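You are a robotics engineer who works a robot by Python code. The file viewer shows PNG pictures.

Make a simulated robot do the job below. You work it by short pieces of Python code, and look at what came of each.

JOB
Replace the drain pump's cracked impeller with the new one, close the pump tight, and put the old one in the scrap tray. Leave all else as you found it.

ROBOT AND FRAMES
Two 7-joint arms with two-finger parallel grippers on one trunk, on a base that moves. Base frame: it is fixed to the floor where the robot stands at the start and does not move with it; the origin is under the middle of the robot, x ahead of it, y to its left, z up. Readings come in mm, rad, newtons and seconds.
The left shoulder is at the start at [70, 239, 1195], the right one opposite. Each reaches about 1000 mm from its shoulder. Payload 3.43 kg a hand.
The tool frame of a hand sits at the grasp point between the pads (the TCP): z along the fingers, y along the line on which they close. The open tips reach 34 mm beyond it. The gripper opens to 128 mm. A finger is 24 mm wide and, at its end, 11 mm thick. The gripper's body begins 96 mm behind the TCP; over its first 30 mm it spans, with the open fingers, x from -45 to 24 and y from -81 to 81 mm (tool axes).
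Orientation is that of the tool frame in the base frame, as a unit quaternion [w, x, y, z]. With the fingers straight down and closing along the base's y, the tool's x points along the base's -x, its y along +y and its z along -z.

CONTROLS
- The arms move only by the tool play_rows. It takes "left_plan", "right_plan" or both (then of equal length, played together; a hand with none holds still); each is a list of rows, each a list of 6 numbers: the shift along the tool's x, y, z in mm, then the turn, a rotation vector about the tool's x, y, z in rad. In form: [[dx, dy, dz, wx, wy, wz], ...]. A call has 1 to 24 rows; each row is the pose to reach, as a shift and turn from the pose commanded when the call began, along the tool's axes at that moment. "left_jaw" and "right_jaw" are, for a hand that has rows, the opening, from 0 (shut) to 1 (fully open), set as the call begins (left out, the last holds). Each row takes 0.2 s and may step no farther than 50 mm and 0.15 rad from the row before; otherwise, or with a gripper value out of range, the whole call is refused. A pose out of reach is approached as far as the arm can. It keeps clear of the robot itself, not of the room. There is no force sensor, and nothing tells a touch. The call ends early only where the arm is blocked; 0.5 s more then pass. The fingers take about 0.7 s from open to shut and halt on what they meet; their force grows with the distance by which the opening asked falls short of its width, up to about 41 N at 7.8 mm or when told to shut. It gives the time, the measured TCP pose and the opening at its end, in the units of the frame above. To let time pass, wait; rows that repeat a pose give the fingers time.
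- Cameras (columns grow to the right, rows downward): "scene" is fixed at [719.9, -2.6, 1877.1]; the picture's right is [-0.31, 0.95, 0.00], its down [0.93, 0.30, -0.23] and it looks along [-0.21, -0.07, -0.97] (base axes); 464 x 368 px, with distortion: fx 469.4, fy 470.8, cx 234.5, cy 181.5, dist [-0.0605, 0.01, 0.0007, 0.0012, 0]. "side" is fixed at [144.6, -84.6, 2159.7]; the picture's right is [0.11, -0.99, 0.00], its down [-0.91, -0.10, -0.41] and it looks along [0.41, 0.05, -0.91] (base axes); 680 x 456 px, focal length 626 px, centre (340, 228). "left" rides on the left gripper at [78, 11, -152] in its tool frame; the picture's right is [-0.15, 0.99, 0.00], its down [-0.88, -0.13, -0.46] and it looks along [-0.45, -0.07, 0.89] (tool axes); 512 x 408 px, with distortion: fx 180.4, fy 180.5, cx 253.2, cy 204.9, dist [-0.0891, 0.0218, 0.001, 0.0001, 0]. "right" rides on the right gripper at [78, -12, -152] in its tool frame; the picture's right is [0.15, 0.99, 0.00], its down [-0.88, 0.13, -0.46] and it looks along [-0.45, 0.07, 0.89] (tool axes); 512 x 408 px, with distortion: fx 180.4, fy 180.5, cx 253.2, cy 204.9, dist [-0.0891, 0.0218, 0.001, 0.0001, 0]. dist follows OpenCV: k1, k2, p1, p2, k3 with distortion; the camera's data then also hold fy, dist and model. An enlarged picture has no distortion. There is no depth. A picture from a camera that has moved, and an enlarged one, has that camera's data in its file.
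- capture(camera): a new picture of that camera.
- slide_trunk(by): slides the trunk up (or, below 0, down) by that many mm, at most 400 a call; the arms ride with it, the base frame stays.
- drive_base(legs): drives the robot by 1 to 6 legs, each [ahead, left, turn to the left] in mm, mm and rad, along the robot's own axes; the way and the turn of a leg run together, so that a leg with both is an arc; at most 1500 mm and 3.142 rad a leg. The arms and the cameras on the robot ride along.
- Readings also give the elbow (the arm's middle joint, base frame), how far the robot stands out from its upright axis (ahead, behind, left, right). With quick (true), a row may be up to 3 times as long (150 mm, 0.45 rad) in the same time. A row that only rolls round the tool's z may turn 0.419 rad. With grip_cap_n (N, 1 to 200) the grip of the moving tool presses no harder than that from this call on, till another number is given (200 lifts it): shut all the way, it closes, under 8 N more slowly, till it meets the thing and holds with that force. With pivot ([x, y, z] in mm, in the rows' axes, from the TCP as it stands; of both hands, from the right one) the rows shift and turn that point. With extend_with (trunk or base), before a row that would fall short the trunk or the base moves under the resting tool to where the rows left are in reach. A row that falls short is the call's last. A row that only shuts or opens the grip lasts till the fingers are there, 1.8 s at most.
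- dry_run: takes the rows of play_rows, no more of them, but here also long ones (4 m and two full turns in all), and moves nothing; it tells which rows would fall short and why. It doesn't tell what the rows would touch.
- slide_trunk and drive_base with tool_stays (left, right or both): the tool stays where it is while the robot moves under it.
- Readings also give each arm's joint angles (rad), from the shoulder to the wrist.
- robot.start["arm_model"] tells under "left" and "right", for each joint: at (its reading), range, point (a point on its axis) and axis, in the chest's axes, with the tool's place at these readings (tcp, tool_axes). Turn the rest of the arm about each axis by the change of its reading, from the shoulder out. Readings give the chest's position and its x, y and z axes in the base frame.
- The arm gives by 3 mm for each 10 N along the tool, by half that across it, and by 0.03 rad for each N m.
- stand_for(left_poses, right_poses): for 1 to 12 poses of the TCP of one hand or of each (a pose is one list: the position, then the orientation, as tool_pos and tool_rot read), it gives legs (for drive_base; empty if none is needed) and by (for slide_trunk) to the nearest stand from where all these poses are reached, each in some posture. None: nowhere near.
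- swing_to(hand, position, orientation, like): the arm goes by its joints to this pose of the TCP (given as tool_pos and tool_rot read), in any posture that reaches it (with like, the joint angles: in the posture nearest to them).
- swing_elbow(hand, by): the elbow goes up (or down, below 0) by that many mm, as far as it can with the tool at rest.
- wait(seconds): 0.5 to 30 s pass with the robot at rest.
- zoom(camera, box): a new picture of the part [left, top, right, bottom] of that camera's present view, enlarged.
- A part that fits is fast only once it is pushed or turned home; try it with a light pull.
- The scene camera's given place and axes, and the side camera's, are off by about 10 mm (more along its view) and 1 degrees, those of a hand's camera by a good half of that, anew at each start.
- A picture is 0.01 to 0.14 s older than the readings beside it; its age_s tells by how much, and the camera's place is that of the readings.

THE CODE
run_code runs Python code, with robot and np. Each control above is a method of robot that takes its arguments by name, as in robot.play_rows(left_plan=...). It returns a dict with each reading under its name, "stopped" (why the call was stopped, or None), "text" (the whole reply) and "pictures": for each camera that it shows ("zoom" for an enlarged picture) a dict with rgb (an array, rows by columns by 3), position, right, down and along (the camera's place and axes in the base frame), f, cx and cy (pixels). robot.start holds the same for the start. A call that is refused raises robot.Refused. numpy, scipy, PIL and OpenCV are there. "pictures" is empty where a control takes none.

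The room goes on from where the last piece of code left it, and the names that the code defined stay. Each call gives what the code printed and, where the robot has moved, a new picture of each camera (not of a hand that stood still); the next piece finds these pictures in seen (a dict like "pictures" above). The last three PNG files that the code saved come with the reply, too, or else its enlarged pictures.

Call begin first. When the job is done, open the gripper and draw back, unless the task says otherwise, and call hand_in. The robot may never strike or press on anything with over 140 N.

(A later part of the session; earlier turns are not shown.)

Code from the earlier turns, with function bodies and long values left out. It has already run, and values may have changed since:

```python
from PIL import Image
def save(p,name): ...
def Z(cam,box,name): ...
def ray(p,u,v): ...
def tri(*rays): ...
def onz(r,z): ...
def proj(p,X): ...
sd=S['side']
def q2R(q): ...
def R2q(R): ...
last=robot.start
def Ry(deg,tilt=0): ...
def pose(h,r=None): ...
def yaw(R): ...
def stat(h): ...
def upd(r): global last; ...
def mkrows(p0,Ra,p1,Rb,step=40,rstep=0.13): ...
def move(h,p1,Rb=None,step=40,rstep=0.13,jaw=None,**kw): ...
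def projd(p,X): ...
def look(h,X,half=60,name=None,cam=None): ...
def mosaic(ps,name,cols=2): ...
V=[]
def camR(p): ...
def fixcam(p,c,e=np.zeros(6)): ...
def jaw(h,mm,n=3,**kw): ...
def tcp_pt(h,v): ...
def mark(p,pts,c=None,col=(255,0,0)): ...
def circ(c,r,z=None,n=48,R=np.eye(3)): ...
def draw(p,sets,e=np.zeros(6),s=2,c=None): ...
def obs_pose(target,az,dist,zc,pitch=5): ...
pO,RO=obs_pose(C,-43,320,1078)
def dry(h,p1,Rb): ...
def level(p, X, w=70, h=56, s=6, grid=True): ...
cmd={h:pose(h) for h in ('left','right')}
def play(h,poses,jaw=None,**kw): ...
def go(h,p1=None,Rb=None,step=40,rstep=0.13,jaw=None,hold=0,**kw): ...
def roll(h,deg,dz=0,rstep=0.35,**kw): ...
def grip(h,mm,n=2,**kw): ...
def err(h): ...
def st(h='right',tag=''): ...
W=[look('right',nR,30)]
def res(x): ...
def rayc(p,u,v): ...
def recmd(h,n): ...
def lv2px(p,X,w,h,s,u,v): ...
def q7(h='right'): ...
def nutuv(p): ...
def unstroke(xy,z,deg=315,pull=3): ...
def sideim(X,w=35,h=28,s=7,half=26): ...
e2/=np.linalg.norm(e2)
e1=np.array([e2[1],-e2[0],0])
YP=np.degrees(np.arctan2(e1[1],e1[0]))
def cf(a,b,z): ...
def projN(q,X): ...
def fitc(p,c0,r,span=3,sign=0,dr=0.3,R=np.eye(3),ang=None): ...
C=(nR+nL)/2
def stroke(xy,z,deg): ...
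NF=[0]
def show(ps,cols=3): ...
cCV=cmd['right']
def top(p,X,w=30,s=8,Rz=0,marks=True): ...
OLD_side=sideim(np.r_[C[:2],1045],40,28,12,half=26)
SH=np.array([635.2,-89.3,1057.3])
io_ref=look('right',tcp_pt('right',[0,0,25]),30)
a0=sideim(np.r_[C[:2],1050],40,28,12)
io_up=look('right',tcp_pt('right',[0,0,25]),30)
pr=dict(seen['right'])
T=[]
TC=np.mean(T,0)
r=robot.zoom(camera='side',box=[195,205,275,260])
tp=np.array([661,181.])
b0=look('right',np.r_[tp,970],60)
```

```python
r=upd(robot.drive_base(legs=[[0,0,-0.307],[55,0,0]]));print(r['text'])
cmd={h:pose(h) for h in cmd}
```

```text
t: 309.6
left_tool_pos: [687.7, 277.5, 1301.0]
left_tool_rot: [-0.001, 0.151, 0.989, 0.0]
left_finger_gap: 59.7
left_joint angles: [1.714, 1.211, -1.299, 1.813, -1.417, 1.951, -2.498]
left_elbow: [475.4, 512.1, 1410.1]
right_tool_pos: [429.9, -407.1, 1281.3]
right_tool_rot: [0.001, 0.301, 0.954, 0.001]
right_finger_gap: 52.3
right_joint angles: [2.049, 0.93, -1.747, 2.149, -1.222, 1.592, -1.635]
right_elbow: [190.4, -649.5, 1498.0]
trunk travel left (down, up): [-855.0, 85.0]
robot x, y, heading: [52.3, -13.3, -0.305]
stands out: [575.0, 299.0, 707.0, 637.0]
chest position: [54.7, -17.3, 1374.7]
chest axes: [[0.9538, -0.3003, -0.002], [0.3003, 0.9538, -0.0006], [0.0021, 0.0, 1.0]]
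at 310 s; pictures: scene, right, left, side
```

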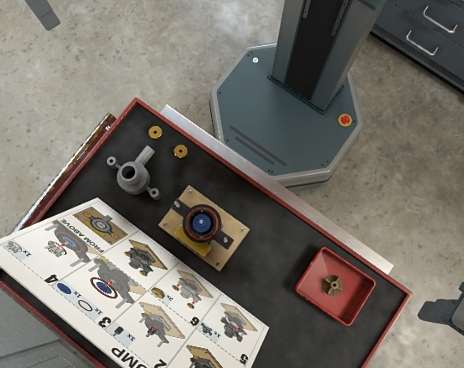

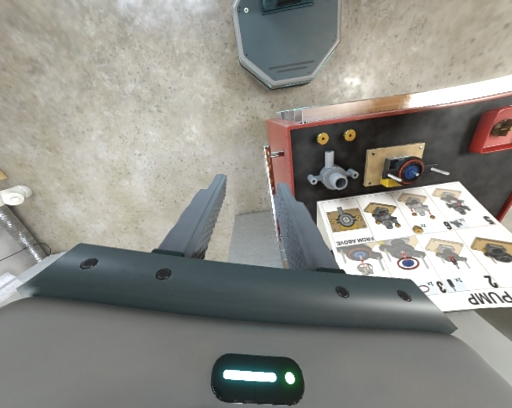

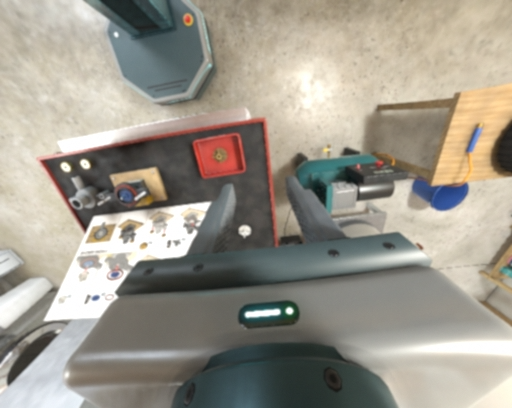

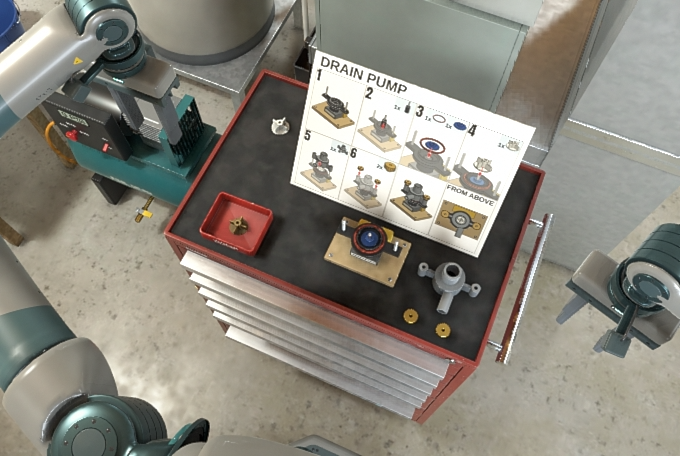

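```python
NI=np.array([912,136,981.6])
go('left',[770,235,1150],Ry(-17.6),jaw=60,hold=1);st('left')
NV=[look('left',NI,30)];NF0=[look('left',[850,80,1100],150)]
roll('left',90,rstep=0.4);roll('left',169.6,rstep=0.4);st('left')
go('left',[850,195,1120],hold=1);st('left');print(last['left_elbow'],last['left_joint angles'])
NV.append(look('left',NI,30))
show(NV+NF0)
dry('left',[912,136,996],cmd['left'][1])
```

```text
t311 pos [ 770.4  234.1 1149.5] yaw -17.4 err [ 0.4 -0.9 -0.5] [3. 4. 4.] gap 59.7 q7 -2.59
 t315 pos [ 772.3  235.1 1148.1] yaw -117.9 err [ 2.3  0.1 -1.9] [-2.  3.  2.] gap 59.7 q7 1.93
 t316 pos [ 851.5  195.7 1119.6] yaw -118.0 err [ 1.5  0.7 -0.4] [-0.  4.  0.] gap 59.7 q7 1.79
[568.2, 391.0, 1339.2] [1.436, 0.862, -1.37, 1.274, -1.679, 1.639, 1.789]
every row is in reach
at 316 s; pictures: scene, left, side, p011.png
```

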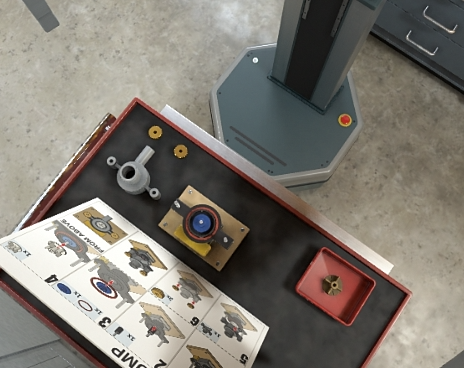

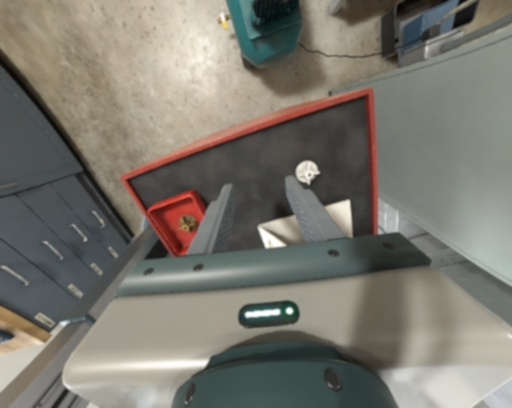

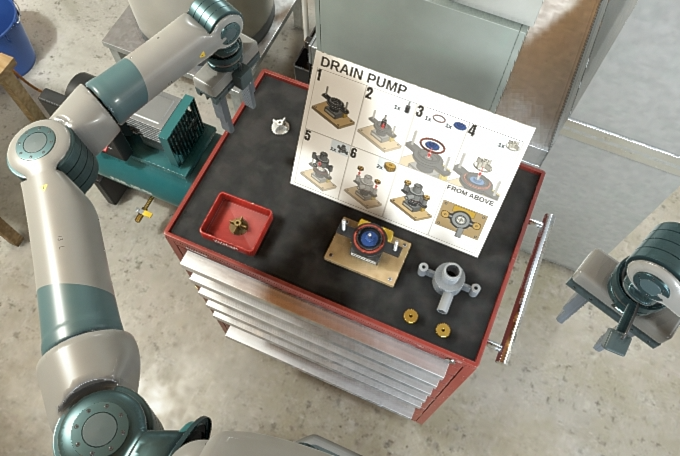

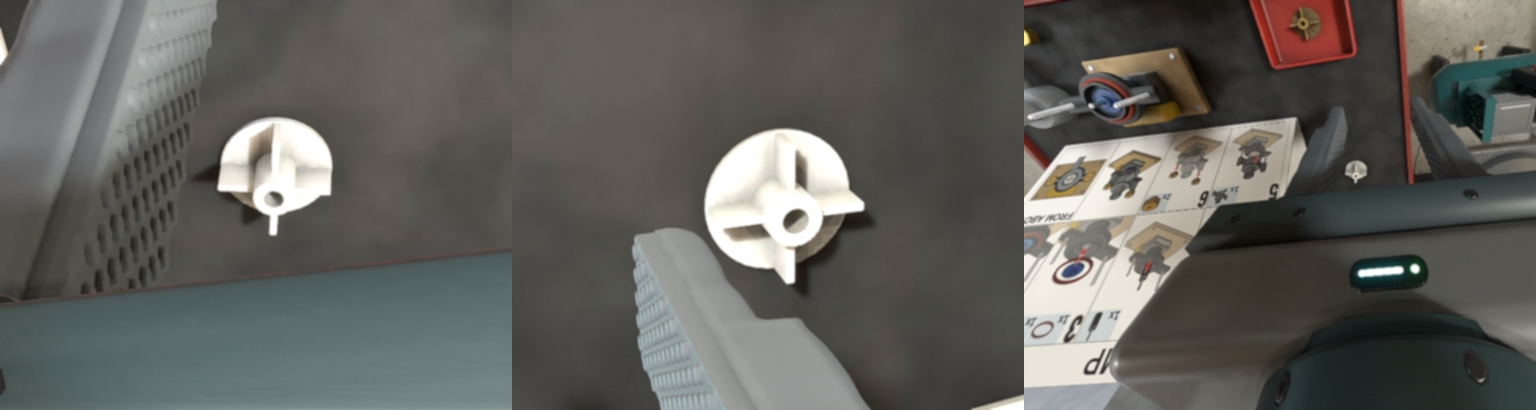

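```python
uvs=[(274,198),(796-512,221)]
print(tri(*[rayc(p,*u) for p,u in zip(NV,uvs)]),[onz(rayc(p,*u),981.6) for p,u in zip(NV,uvs)])
def cart(X): return np.array([(X-C)@e1,(X-C)@e2,X[2]])
pl=dict(seen['left']);pl['cam']='left'
print('sheet corner',cart(onz(rayc(NF0[0],272,117),965)),cart(onz(rayc(pl,257,226),965)),'foot',cart(onz(rayc(pl,350,200),963)))
NI=np.mean([onz(rayc(p,*u),981.6) for p,u in zip(NV,uvs)],0);print(NI,cart(NI))
p=NV[1]
vt=[onz(rayc(p,u-512,v),976.6) for u,v in [(786,141),(864,207),(789,283),(714,235)]]
print(vt,np.degrees(np.arctan2(*(vt[0]-vt[2])[1::-1])),np.degrees(np.arctan2(*(vt[1]-vt[3])[1::-1])))
```

```text
(array([913.32, 133.23, 988.91]), [1.12, 1.12]) [array([917.73, 131.52, 981.6 ]), array([913.9 , 128.85, 981.6 ])]
sheet corner [ 81.92 211.69 965.  ] [ 76.8  208.82 965.  ] foot [271.56 209.06 963.  ]
[915.82 130.19 981.6 ] [200.81 293.96 981.6 ]
[array([922.17, 147.2 , 976.6 ]), array([930.55, 119.71, 976.6 ]), array([904.48, 112.21, 976.6 ]), array([894.67, 135.93, 976.6 ])] 63.190175061058994 -24.3190571064693
at 316 s; pictures: none, as the robot has not moved
```

```python
RN=Ry(-115.5,-6)
def above(X,R,d): return np.array(X,float)-R[:,2]*d
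G=np.array([915,130,971.5])
go('left',above(G,RN,27)+[0,0,110],RN,step=25,jaw=62);go('left',above(G,RN,27)+[0,0,28],step=15,hold=1);st('left');print(last['left_elbow'])
p=look('left',NI,45);c,s_=fitc(p,NI,3.5,span=6,sign=1);print(c,s_)
show(mark(p,[c]+[p['tp']+p['tR']@np.array([sx*11,sy*32.5,33]) for sx in(-1,1) for sy in (-1,1)]))
```

```text
t320 pos [ 918.2  132.5 1023.8] yaw -115.4 err [ 2.  -0.  -2.6] [-3.  5.  2.] gap 61.6 q7 1.55
[607.5, 270.6, 1295.5]
[915.92 128.39 981.6 ] 0.22087486127002953
at 320 s; pictures: scene, left, side, p012.png
```

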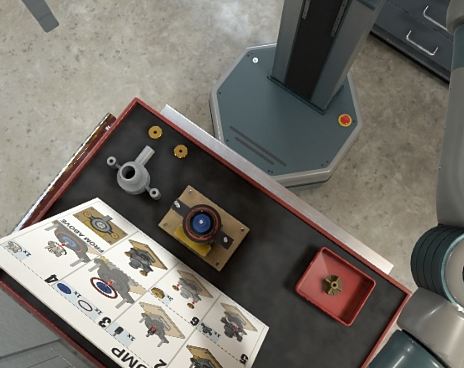

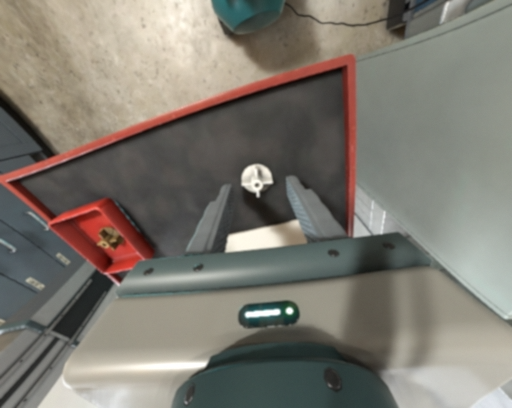

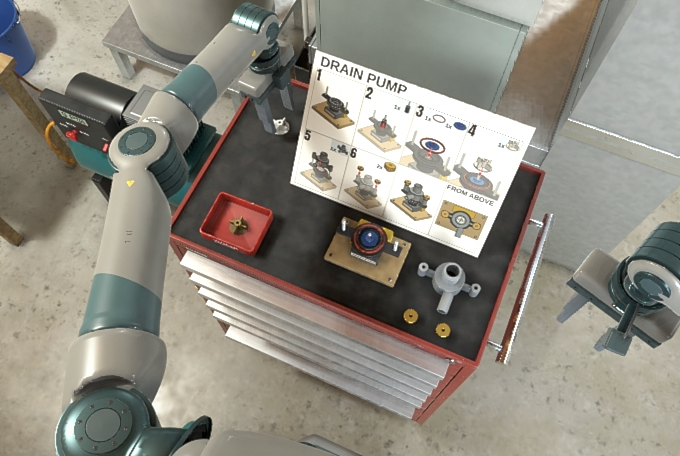

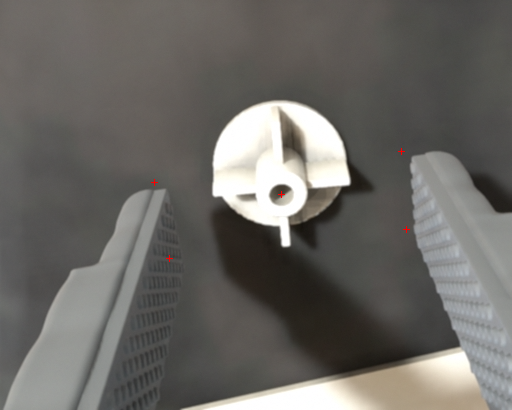

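```python
recmd('left',1)
RN=Ry(-116.5,-6);G=np.array([915.2,130.4,971.8])
go('left',above(G,RN,27)+[0,0,8],RN,step=8,jaw=54);go('left',above(G,RN,27),step=4,hold=1);st('left')
grip('left',0,n=5,grip_cap_n=22);st('left');zpick=pose('left')[0][2]
b0=look('left',NI,45)
go('left',cmd['left'][0]+[0,0,20],step=6);st('left')
b1=look('left',tcp_pt('left',[0,0,25]),45)
show([b0,b1],2)
```

```text
recmd [ 1.98 -0.05 -2.55] [-2.97  4.66  2.35]
 t322 pos [ 916.5  134.1 1000.5] yaw -116.3 err [0.  1.2 1.8] [ 3. -2.  4.] gap 53.7 q7 1.52
 t324 pos [ 915.5  132.7 1001.3] yaw -116.4 err [-1.  -0.2  2.6] [ 6. -4.  1.] gap 37.3 q7 1.53
 t326 pos [ 915.   133.  1019.5] yaw -116.4 err [-1.5  0.1  0.8] [ 6. -4.  1.] gap 37.3 q7 1.55
at 326 s; pictures: scene, left, side, p013.png
```

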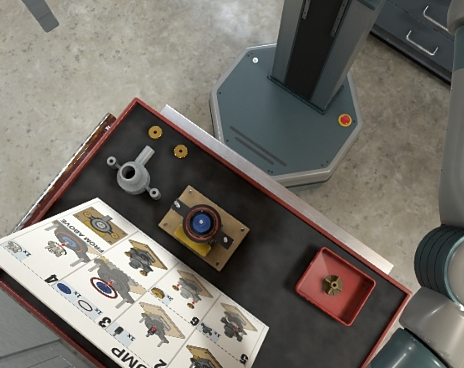

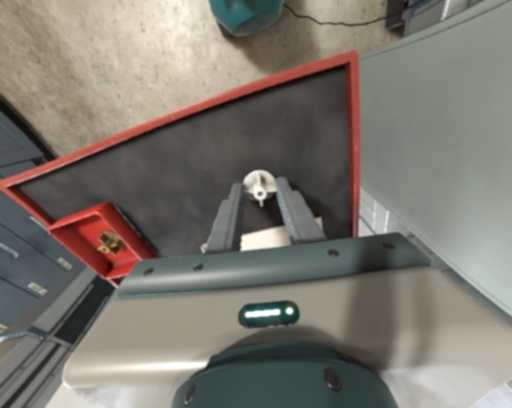

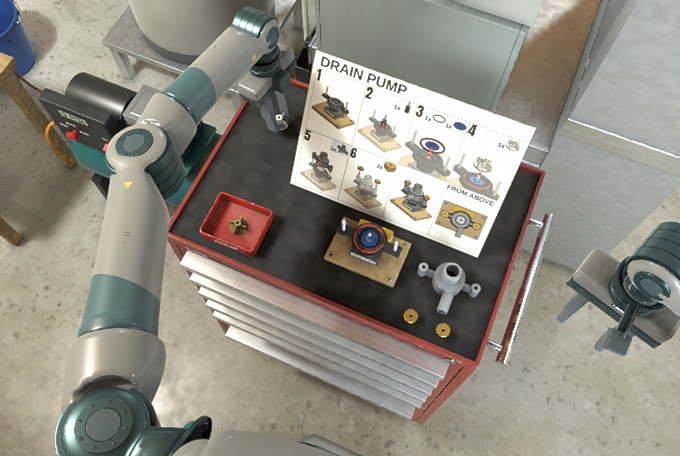

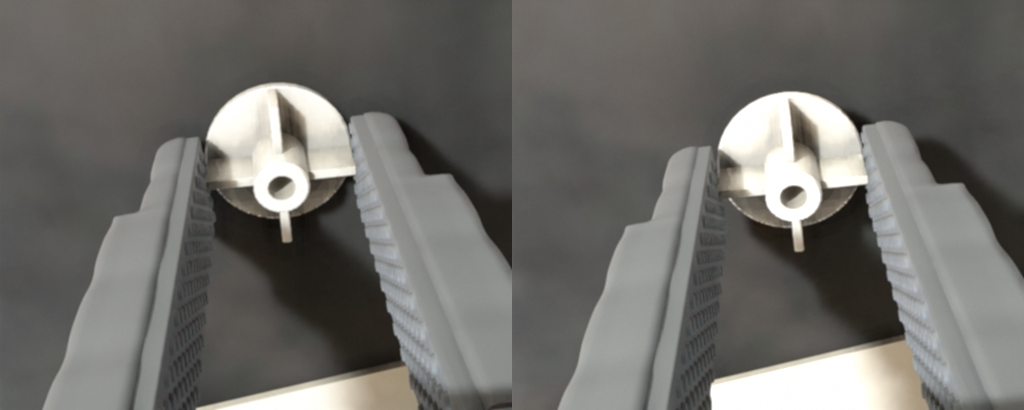

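```python
go('left',cf(200,305,1080),step=20);go('left',cf(-70,300,1080),step=35)
RN2=Ry(YP-90,-6)
tgt=above(cf(-70,140,971.8),RN2,27)
go('left',np.r_[tgt[:2],1080],RN2,step=30);go('left',np.r_[tgt[:2],1010],step=15,hold=1);st('left')
e0=err('left')[0][2]
for z in (1004,1002,1000.5,999,997.5,996,994.5):
    go('left',np.r_[tgt[:2],z],step=3,hold=1);st('left')
    if err('left')[0][2]>e0+2.2 and pose('left')[0][2]<1003: break
go('left',cmd['left'][0]+[0,0,1.5]);grip('left',54,n=4);st('left')
go('left',cmd['left'][0]+[0,0,30],step=10);b0=look('left',cf(-70,140,975),45);show(b0)
go('left',cmd['left'][0]+[0,0,160],step=30,grip_cap_n=200);st('left')
```

```text
t333 pos [ 611.3   68.  1010.7] yaw -107.6 err [-0.7  0.1  0.7] [ 5. -4. -0.] gap 37.3 q7 2.70
 t334 pos [ 612.3   68.4 1004.8] yaw -107.6 err [0.3 0.5 0.8] [ 5. -4. -0.] gap 37.3 q7 2.69
 t335 pos [ 612.2   68.3 1002.8] yaw -107.6 err [0.2 0.4 0.8] [ 6. -6. -0.] gap 37.3 q7 2.69
 t336 pos [ 612.9   68.7 1002.2] yaw -107.6 err [0.9 0.8 1.7] [ 6. -6. -0.] gap 37.3 q7 2.69
 t336 pos [ 613.    68.3 1001.9] yaw -107.6 err [1.  0.4 2.9] [ 6. -6. -0.] gap 37.3 q7 2.69
 t336 pos [ 613.    68.3 1001.9] yaw -107.6 err [1.  0.4 4.4] [ 6. -6. -0.] gap 37.3 q7 2.69
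 t338 pos [612.9  67.1 999.9] yaw -107.6 err [ 0.9 -0.8  0.9] [ 5. -4. -0.] gap 54.1 q7 2.69
 t341 pos [ 610.8   68.5 1188.7] yaw -107.6 err [-1.2  0.6 -0.3] [ 5. -4. -0.] gap 54.1 q7 2.77
at 341 s; pictures: scene, left, side, p014.png
```

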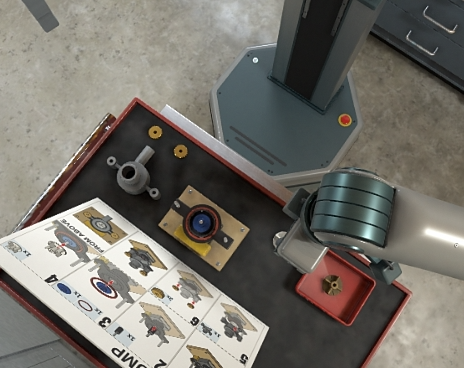

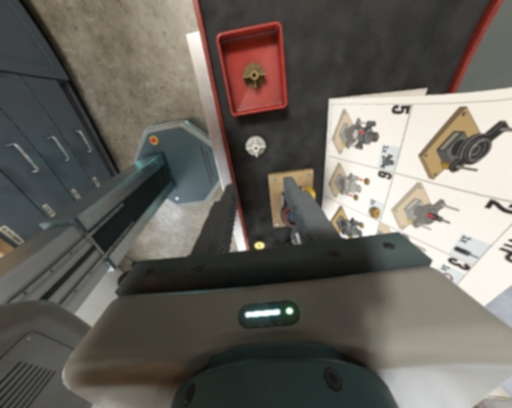

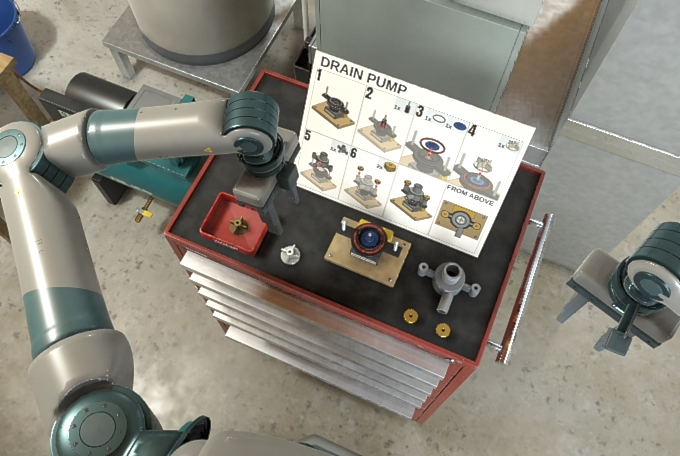

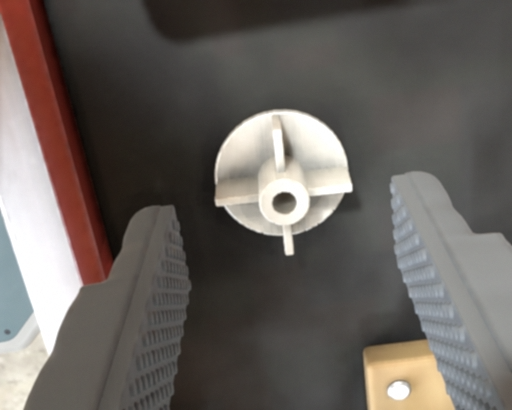

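```python
go('left',[690,275,1290],Ry(YP-90));roll('left',-270,rstep=0.4);st('left')
r=upd(robot.drive_base(legs=[[-55,0,0],[0,0,0.305]]));print(last['robot x, y, heading'])
cmd={h:pose(h) for h in cmd};st('left');st()
NI=cf(-70,140,981.6)
go('right',[560,-100,1200],Ry(YP),jaw=54);go('right',np.r_[NI[:2],1150]);go('right',np.r_[NI[:2],1030],step=25,hold=1);st()
p=look('right',NI,35);c,s_=fitc(p,NI,3.5,span=6,sign=1);print(c,s_)
show([top(p,np.r_[c[:2],976.6]),p],2)
```

```text
t347 pos [ 688.4  275.  1291.2] yaw -17.5 err [-1.6  0.   1.2] [-3. -4.  1.] gap 54.1 q7 -2.50
[1.6, 0.7, -0.004]
 t350 pos [ 519.   466.7 1290.7] yaw -0.0 err [0. 0. 0.] [0. 0. 0.] gap 54.1 q7 -2.49
 t350 pos [ 478.1 -260.5 1280.8] yaw -17.7 err [0. 0. 0.] [0. 0. 0.] gap 52.3 q7 -1.64
 t356 pos [ 611.9   65.5 1028.9] yaw -17.7 err [ 0.7  0.3 -1.1] [-2.  0. -3.] gap 54.2 q7 -1.50
[612.76  66.56 981.6 ] 0.25
at 356 s; pictures: scene, right, left, side, p015.png
```

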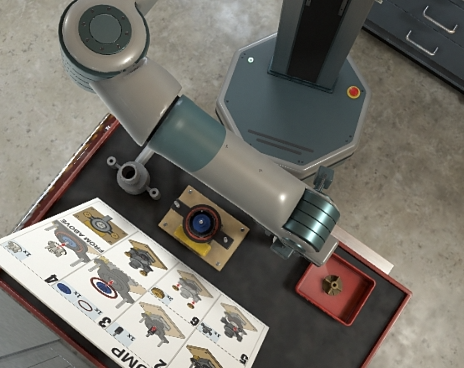

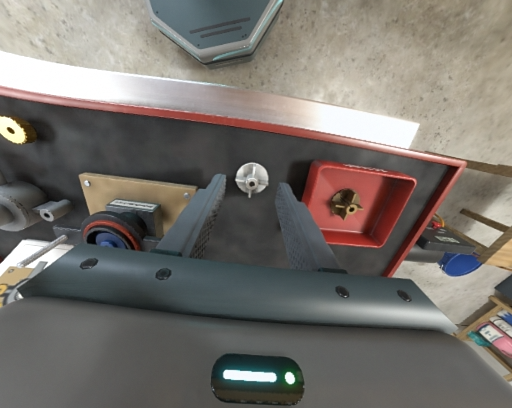

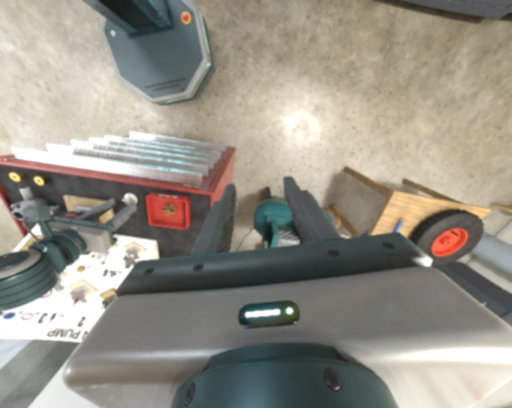

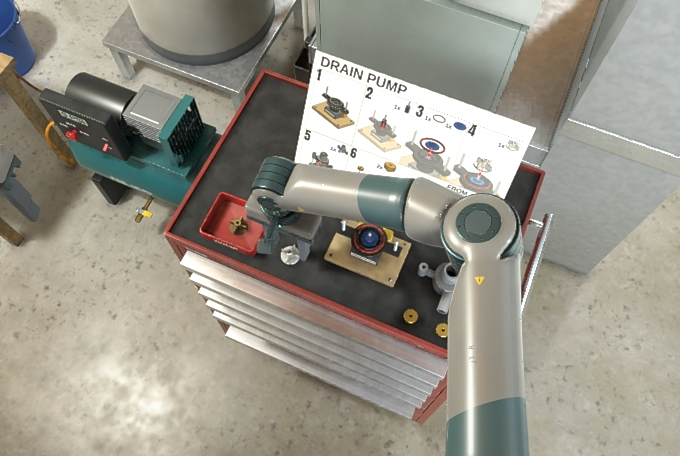

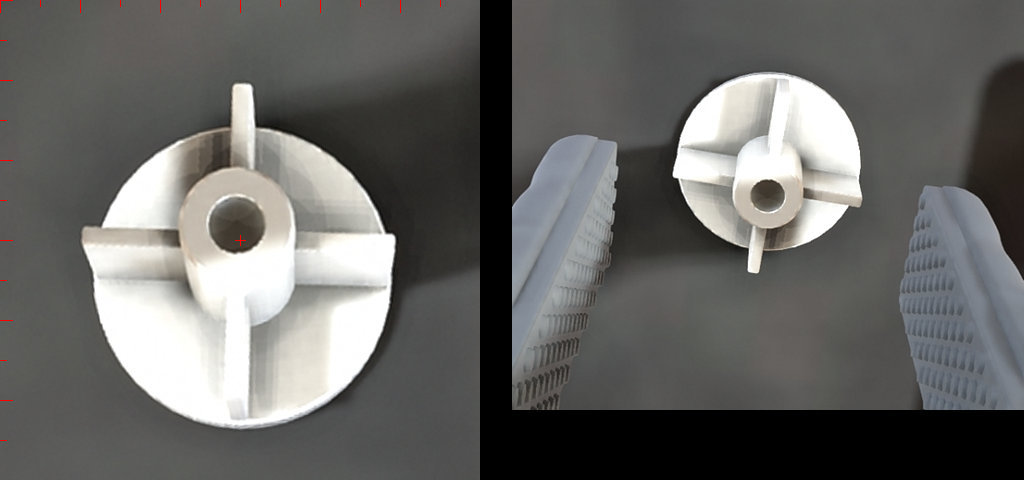

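```python
recmd('right',1)
go('right',[c[0],c[1],1005],Ry(YP-1),step=10);go('right',[c[0],c[1],998],step=4,hold=1);st()
grip('right',0,n=5,grip_cap_n=28);st()
go('right',cmd['right'][0]+[0,0,15],step=5);go('right',np.r_[c[:2],1130],step=25);st();assert last['right_finger_gap']>33
go('right',cf(40,0,1130),Ry(YP),step=30,hold=1);st()
go('left',[600,190,1200],Ry(-43),jaw=90);go('left',[580,120,1160],RO);go('left',pO,RO,hold=1);st('left')
in_ref=look('right',tcp_pt('right',[0,0,25]),30)
b1=look('right',np.r_[C[:2],1045],30)
LFIX=None
show([io_up,in_ref,b1,sideim(np.r_[C[:2],1050],35,28,7)],2)
```

```text
recmd [ 0.74  0.34 -1.1 ] [-1.98  0.31 -2.6 ]
 t358 pos [612.9  66.  997.9] yaw -18.3 err [ 0.1 -0.6 -0.1] [-2.  0.  5.] gap 54.2 q7 -1.50
 t360 pos [612.6  65.6 997.7] yaw -18.2 err [-0.2 -1.  -0.3] [-1. -6.  7.] gap 37.2 q7 -1.49
 t362 pos [ 612.2   66.4 1131.1] yaw -18.2 err [-0.6 -0.2  1.1] [-1. -6.  7.] gap 37.2 q7 -1.50
 t364 pos [ 673.9 -102.8 1129.8] yaw -17.2 err [ 0.1 -1.3 -0.2] [-0. -0.  6.] gap 37.2 q7 -1.79
 t371 pos [ 512.5   15.9 1141.6] yaw -43.0 err [ 2.5  2.2 -0.9] [2. 3. 1.] gap 90.4 q7 -2.92
at 371 s; pictures: scene, right, left, side, p016.png
```

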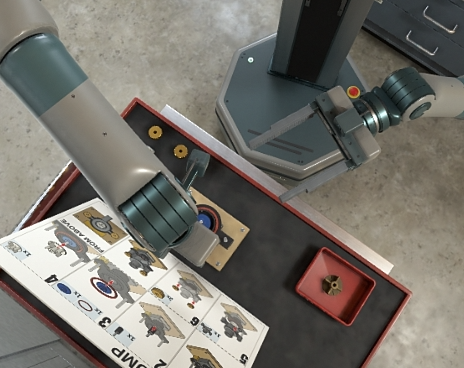

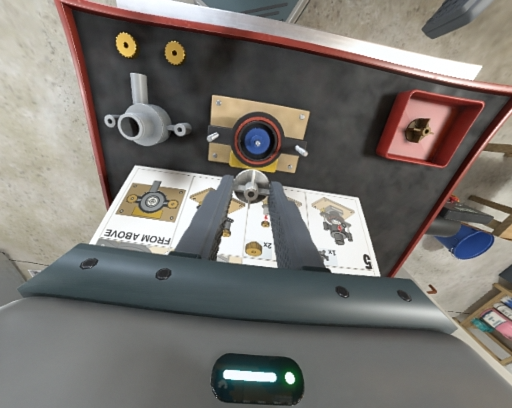

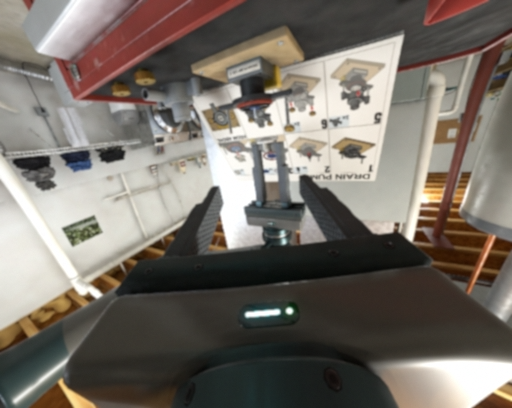

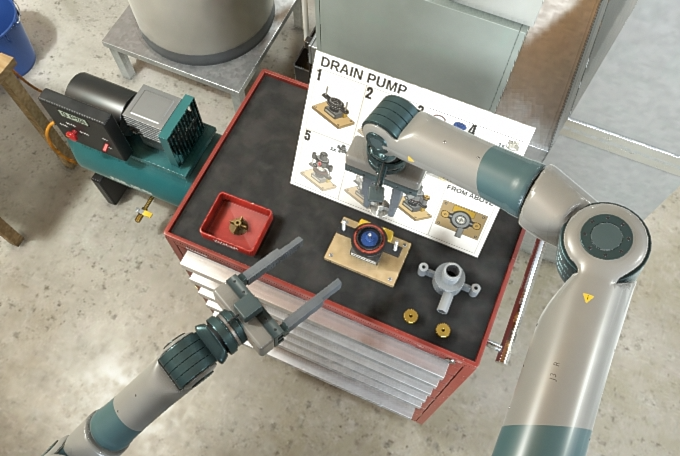

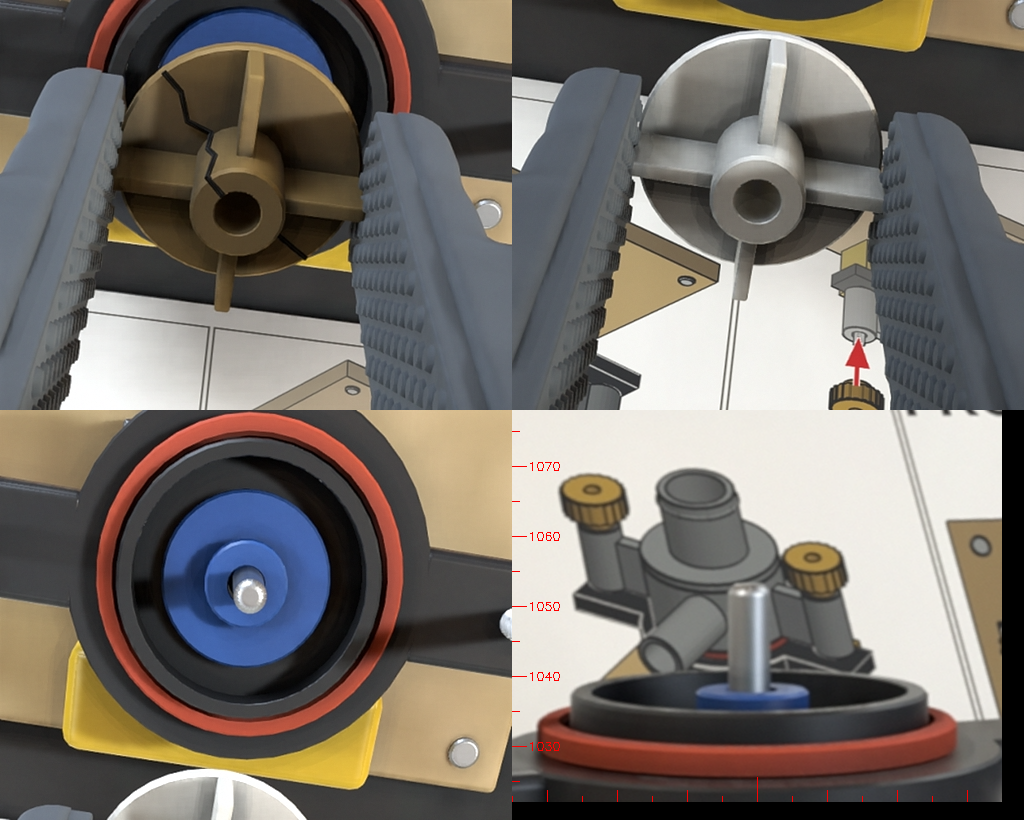

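```python
def intool(p,zt,r,xy=(0,0),**kw):
    c,s_=fitc(p,p['tp']+p['tR']@np.array([xy[0],xy[1],zt]),r,R=p['tR'],**kw);return p['tR'].T@(c-p['tp']),s_
bo,s_=intool(io_up,16.4,3.5,sign=1);print('old',bo,s_)
bn,s_=intool(in_ref,16.2,3.5,sign=1);print('new',bn,s_)
print('disc old',intool(io_up,34.1,19.9,span=3,ang=(-60,60)),'disc new',intool(in_ref,33.9,19.9,span=3))
for r_,z_,sg_ in [(25.5,1036.5,0),(22.5,1036.5,0),(30,1031.5,0),(27,1031.5,0),(2.9,1050.5,0)]:
    print(r_,fitc(b1,np.r_[C[:2],z_],r_,span=2.5,sign=sg_))
print(onz(rayc(b1,250,595-410),1051.5))
recmd('right',2)
R_=Ry(YP);tgt=np.r_[SH[:2],0]-R_@np.r_[bn[:2],0]
go('right',np.r_[tgt[:2],1110],R_,step=20);go('right',np.r_[tgt[:2],1092],step=6,hold=2);st()
p=look('right',np.r_[C[:2],1055],38)
show([sideim(np.r_[C[:2],1055],35,28,12),draw(p,[circ(SH,25.5,1036.5,72),circ(SH,22.5,1036.5,72),circ(p['tp']+p['tR']@bn,3.5)],s=2)],2)
```

```text
old [-0.75 -0.25 16.4 ] 0.25
new [ 0.95  0.85 16.2 ] 0.25
disc old (array([ 0.15, -0.4 , 34.1 ]), np.float64(0.25)) disc new (array([ 1.7 ,  0.95, 33.9 ]), np.float64(0.22492175793314428))
25.5 (array([ 634.99,  -87.89, 1036.5 ]), np.float64(0.23573000591704218))
22.5 (array([ 634.94,  -88.04, 1036.5 ]), np.float64(0.23897550036571522))
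30 (array([ 635.34,  -87.64, 1031.5 ]), np.float64(0.24508193138826007))
27 (array([ 635.49,  -87.69, 1031.5 ]), np.float64(0.24979119805645233))
2.9 (array([ 635.24,  -88.04, 1050.5 ]), np.float64(0.24955737978483958))
[ 634.82  -87.84 1051.5 ]
recmd [-0.22 -0.72  0.45] [-0.48 -2.96  6.12]
 t374 pos [ 636.5  -89.5 1092. ] yaw -17.6 err [0.7 0.9 0. ] [ 0. -0. -1.] gap 37.2 q7 -1.66
at 374 s; pictures: scene, right, side
```

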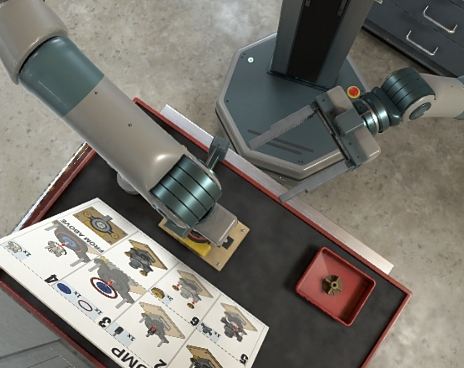

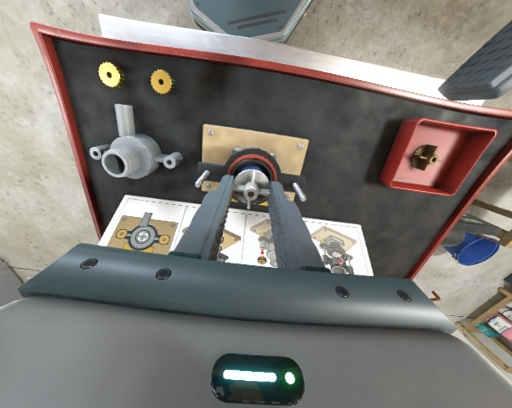

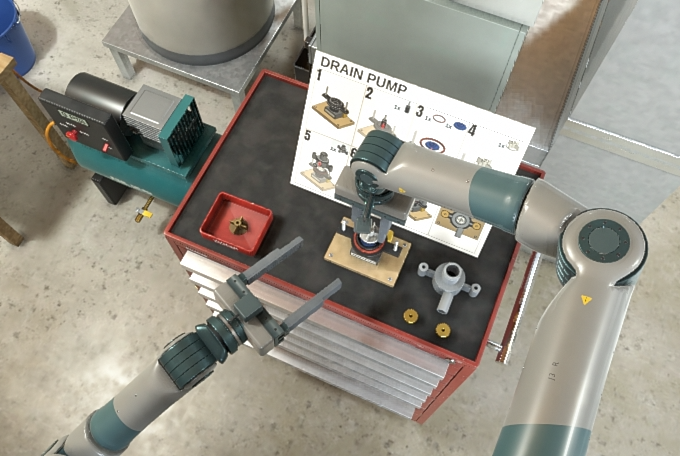

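View /workdir/runs/start0/p017.png

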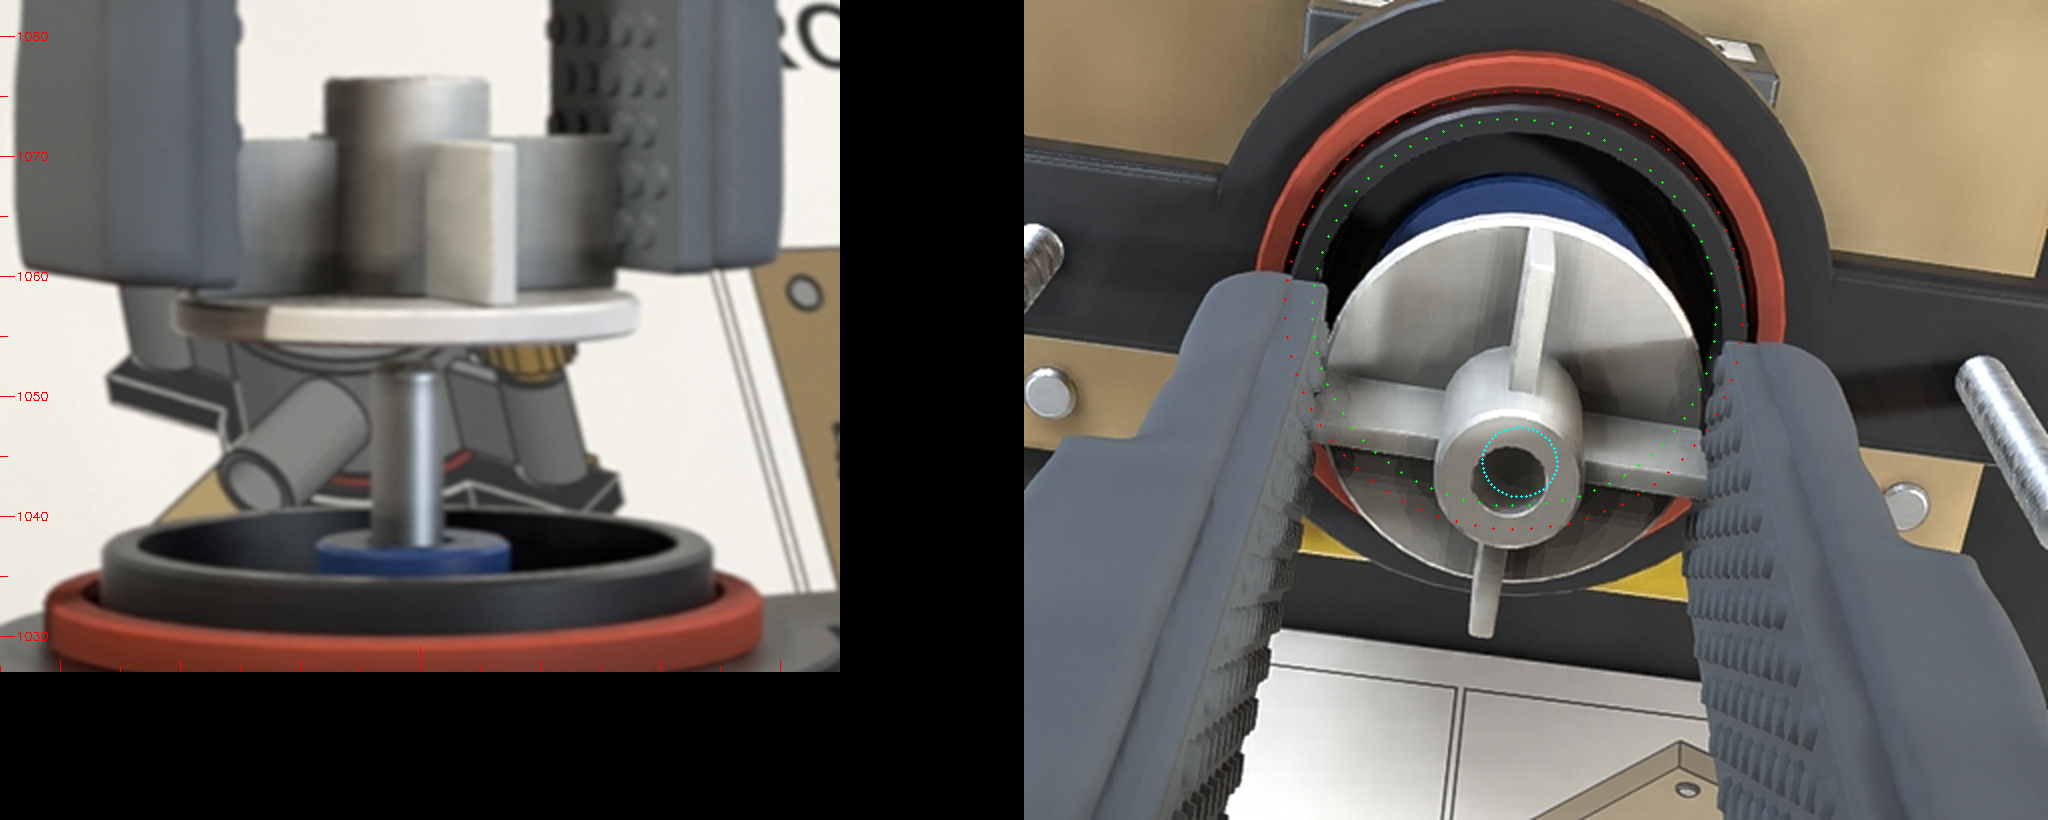

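```python
for nm,q in [('io_up',io_up),('in_ref',in_ref),('p',p),('b1',b1),('W0',W[0]),('V1',V[1])]:
    print(nm,q['tR'].T@(q['position']-q['tp']),(q['tR'].T@q['along']*1000).round(0),q['age_s'])
def rel(p,show_=False):
    cb,s1=fitc(p,p['tp']+p['tR']@np.array([0,0,16.2]),3.5,sign=1)
    cd,s2=fitc(p,p['tp']+p['tR']@np.array([0,0,33.9]),19.9,span=3,sign=-1,ang=(YP+180-65,YP+180+65))
    cr,s3=fitc(p,np.r_[C[:2],1036.5],22.5,span=3,sign=1,ang=(YP+180-75,YP+180+75))
    co,s4=fitc(p,np.r_[C[:2],1031.5],27,span=3,sign=1,ang=(YP+180-75,YP+180+75))
    print('bore',cb,'disc',cd,'ring',cr,'oring',co,np.round([s1,s2,s3,s4],2))
    return cb,cd,cr,co
rel(p)
print('old seated');rel(io_ref);print('old lifted');rel(io_up)
```

```text
io_up [  78.68  -11.45 -153.18] [-451.   66.  890.] 0.037
in_ref [  78.02  -10.76 -152.86] [-451.   68.  890.] 0.042
p [  76.17  -11.58 -153.2 ] [-451.   67.  890.] 0.023
b1 [  78.02  -10.76 -152.86] [-451.   68.  890.] 0.042
W0 [  77.57  -10.61 -153.41] [-453.   66.  889.] 0.043
V1 [  79.12  -11.48 -152.86] [-451.   67.  890.] 0.052
bore [ 637.4  -89.9 1075.8] disc [ 636.75  -90.05 1058.1 ] ring [ 636.49  -89.54 1036.5 ] oring [ 637.19  -89.39 1031.5 ] [0.25 0.25 0.25 0.25]
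old seated
bore [ 636.79  -89.34 1056.6 ] disc [ 635.92  -89.53 1038.9 ] ring [ 635.94  -88.69 1036.5 ] oring [ 636.69  -89.14 1031.5 ] [0.25 0.25 0.22 0.22]
old lifted
bore [ 636.14  -90.04 1083.8 ] disc [ 635.27  -89.93 1066.1 ] ring [ 635.64  -89.09 1036.5 ] oring [ 636.24  -89.24 1031.5 ] [0.25 0.25 0.14 0.1 ]
at 374 s; pictures: none, as the robot has not moved
```

```python
def show(ps,cols=3):
    ps=ps if isinstance(ps,list) else [ps]
    NF[0]+=1;nm='p%03d.png'%NF[0];mosaic(ps,nm,min(cols,len(ps)))
    im=Image.open(nm)
    if max(im.size)>1700: im.thumbnail((1700,1700));im.save(nm)
xy=cmd['right'][0][:2]-[0.2,0.3]
for z in (1089,1087,1085,1083,1080,1077,1075,1073.5,1072,1070.5):
    go('right',np.r_[xy,z],step=1.5,hold=1);st()
    if err('right')[0][2]>2.8: break
p=look('right',np.r_[C[:2],1050],34)
show([sideim(np.r_[C[:2],1050],35,28,9),p],2)
```

```text
t375 pos [ 635.7  -89.1 1089.9] yaw -17.6 err [0.1 1.6 0.9] [ 0. -0. -1.] gap 37.2 q7 -1.66
 t376 pos [ 636.7  -89.4 1086.8] yaw -17.6 err [ 1.1  1.3 -0.2] [ 0. -0. -1.] gap 37.2 q7 -1.66
 t377 pos [ 635.1  -89.1 1084.7] yaw -17.6 err [-0.5  1.6 -0.3] [ 0. -0. -1.] gap 37.2 q7 -1.66
 t378 pos [ 636.4  -90.9 1082.7] yaw -17.6 err [ 0.8 -0.2 -0.3] [ 0. -0. -1.] gap 37.2 q7 -1.66
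 t378 pos [ 635.4  -89.7 1080.7] yaw -17.6 err [-0.2  1.   0.7] [ 0. -0. -1.] gap 37.2 q7 -1.66
 t379 pos [ 636.7  -89.3 1077.7] yaw -17.6 err [1.1 1.4 0.7] [ 0. -0. -1.] gap 37.2 q7 -1.66
 t380 pos [ 637.   -89.  1074.9] yaw -17.6 err [ 1.4  1.7 -0.1] [ 0. -0. -1.] gap 37.2 q7 -1.66
 t380 pos [ 636.6  -89.4 1074.4] yaw -17.6 err [1.  1.3 0.9] [ 0. -0. -1.] gap 37.2 q7 -1.66
 t381 pos [ 636.6  -89.4 1074.4] yaw -17.6 err [1.  1.3 2.4] [ 0. -0. -1.] gap 37.2 q7 -1.66
 t381 pos [ 636.6  -89.4 1074.4] yaw -17.6 err [1.  1.3 3.9] [ 0. -0. -1.] gap 37.2 q7 -1.66
at 381 s; pictures: scene, right, side, p018.png
```

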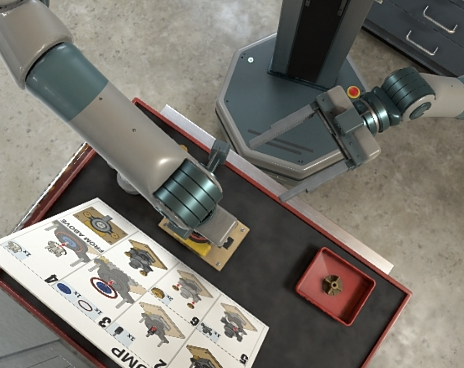

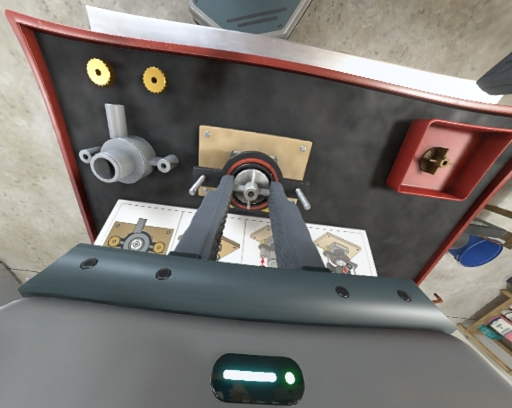

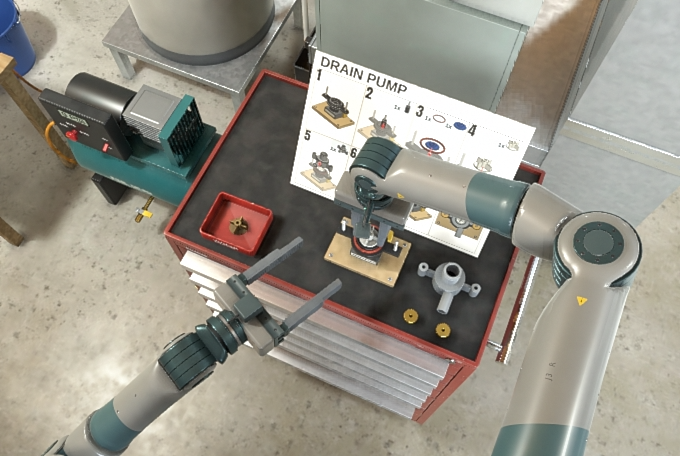

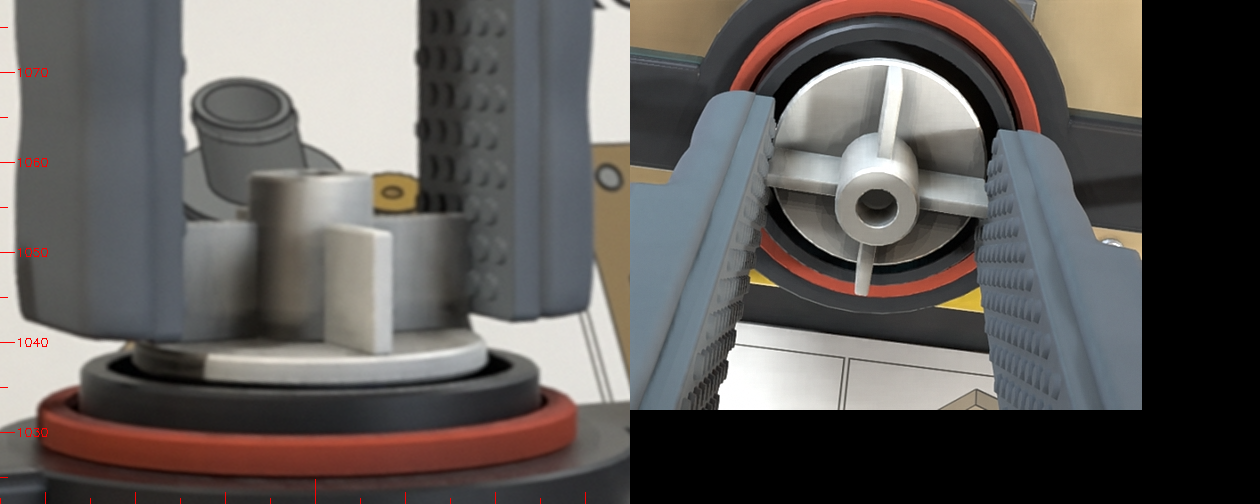

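```python
go('right',np.r_[xy,1073.3],hold=1);grip('right',52,n=4);st()
go('right',np.r_[xy,1110],step=8,grip_cap_n=200);st()
NEW_side=sideim(np.r_[C[:2],1045],40,28,12,half=26)
p=look('right',np.r_[C[:2],1045],30)
show([OLD_side,NEW_side],2)
go('right',np.r_[xy,1150]);go('right',cf(5,-170,1150));go('right',np.r_[cCV[0][:2],1085],step=20,hold=1);st()
b1=look('right',np.r_[cCV[0][:2],1000],60)
cin=fitc(b1,np.r_[cCV[0][:2],1028],12.7,span=4,sign=1);print(cin)
hs=[fitc(b1,np.r_[cCV[0][:2],991.3]+sg*54*e2,3.8,span=4,sign=1) for sg in (-1,1)];print(hs)
d=hs[1][0]-hs[0][0];print(np.linalg.norm(d),np.degrees(np.arctan2(d[1],d[0]))-90,(hs[0][0]+hs[1][0])/2)
show([p,draw(b1,[circ(cin[0],12.7),circ(hs[0][0],3.8,n=16),circ(hs[1][0],3.8,n=16)],s=1)],2)
```

```text
t383 pos [ 636.6  -89.3 1074.5] yaw -17.6 err [1.  1.4 1.2] [-2.  2. -1.] gap 52.4 q7 -1.66
 t384 pos [ 637.1  -90.5 1110.6] yaw -17.6 err [1.5 0.2 0.6] [-2.  2. -1.] gap 52.4 q7 -1.67
 t388 pos [ 589.4 -252.1 1084.3] yaw -17.6 err [ 0.3  0.9 -0.7] [-2.  2. -1.] gap 52.4 q7 -1.78
(array([ 587.74, -252.72, 1028.  ]), np.float64(0.24582177747468478))
[(array([ 570.94, -305.15,  991.3 ]), np.float64(0.25)), (array([ 604.04, -201.19,  991.3 ]), np.float64(0.25))]
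109.10442386933069 -17.661666167146365 [ 587.49 -253.17  991.3 ]
at 388 s; pictures: scene, right, side, p019.png, p020.png
```

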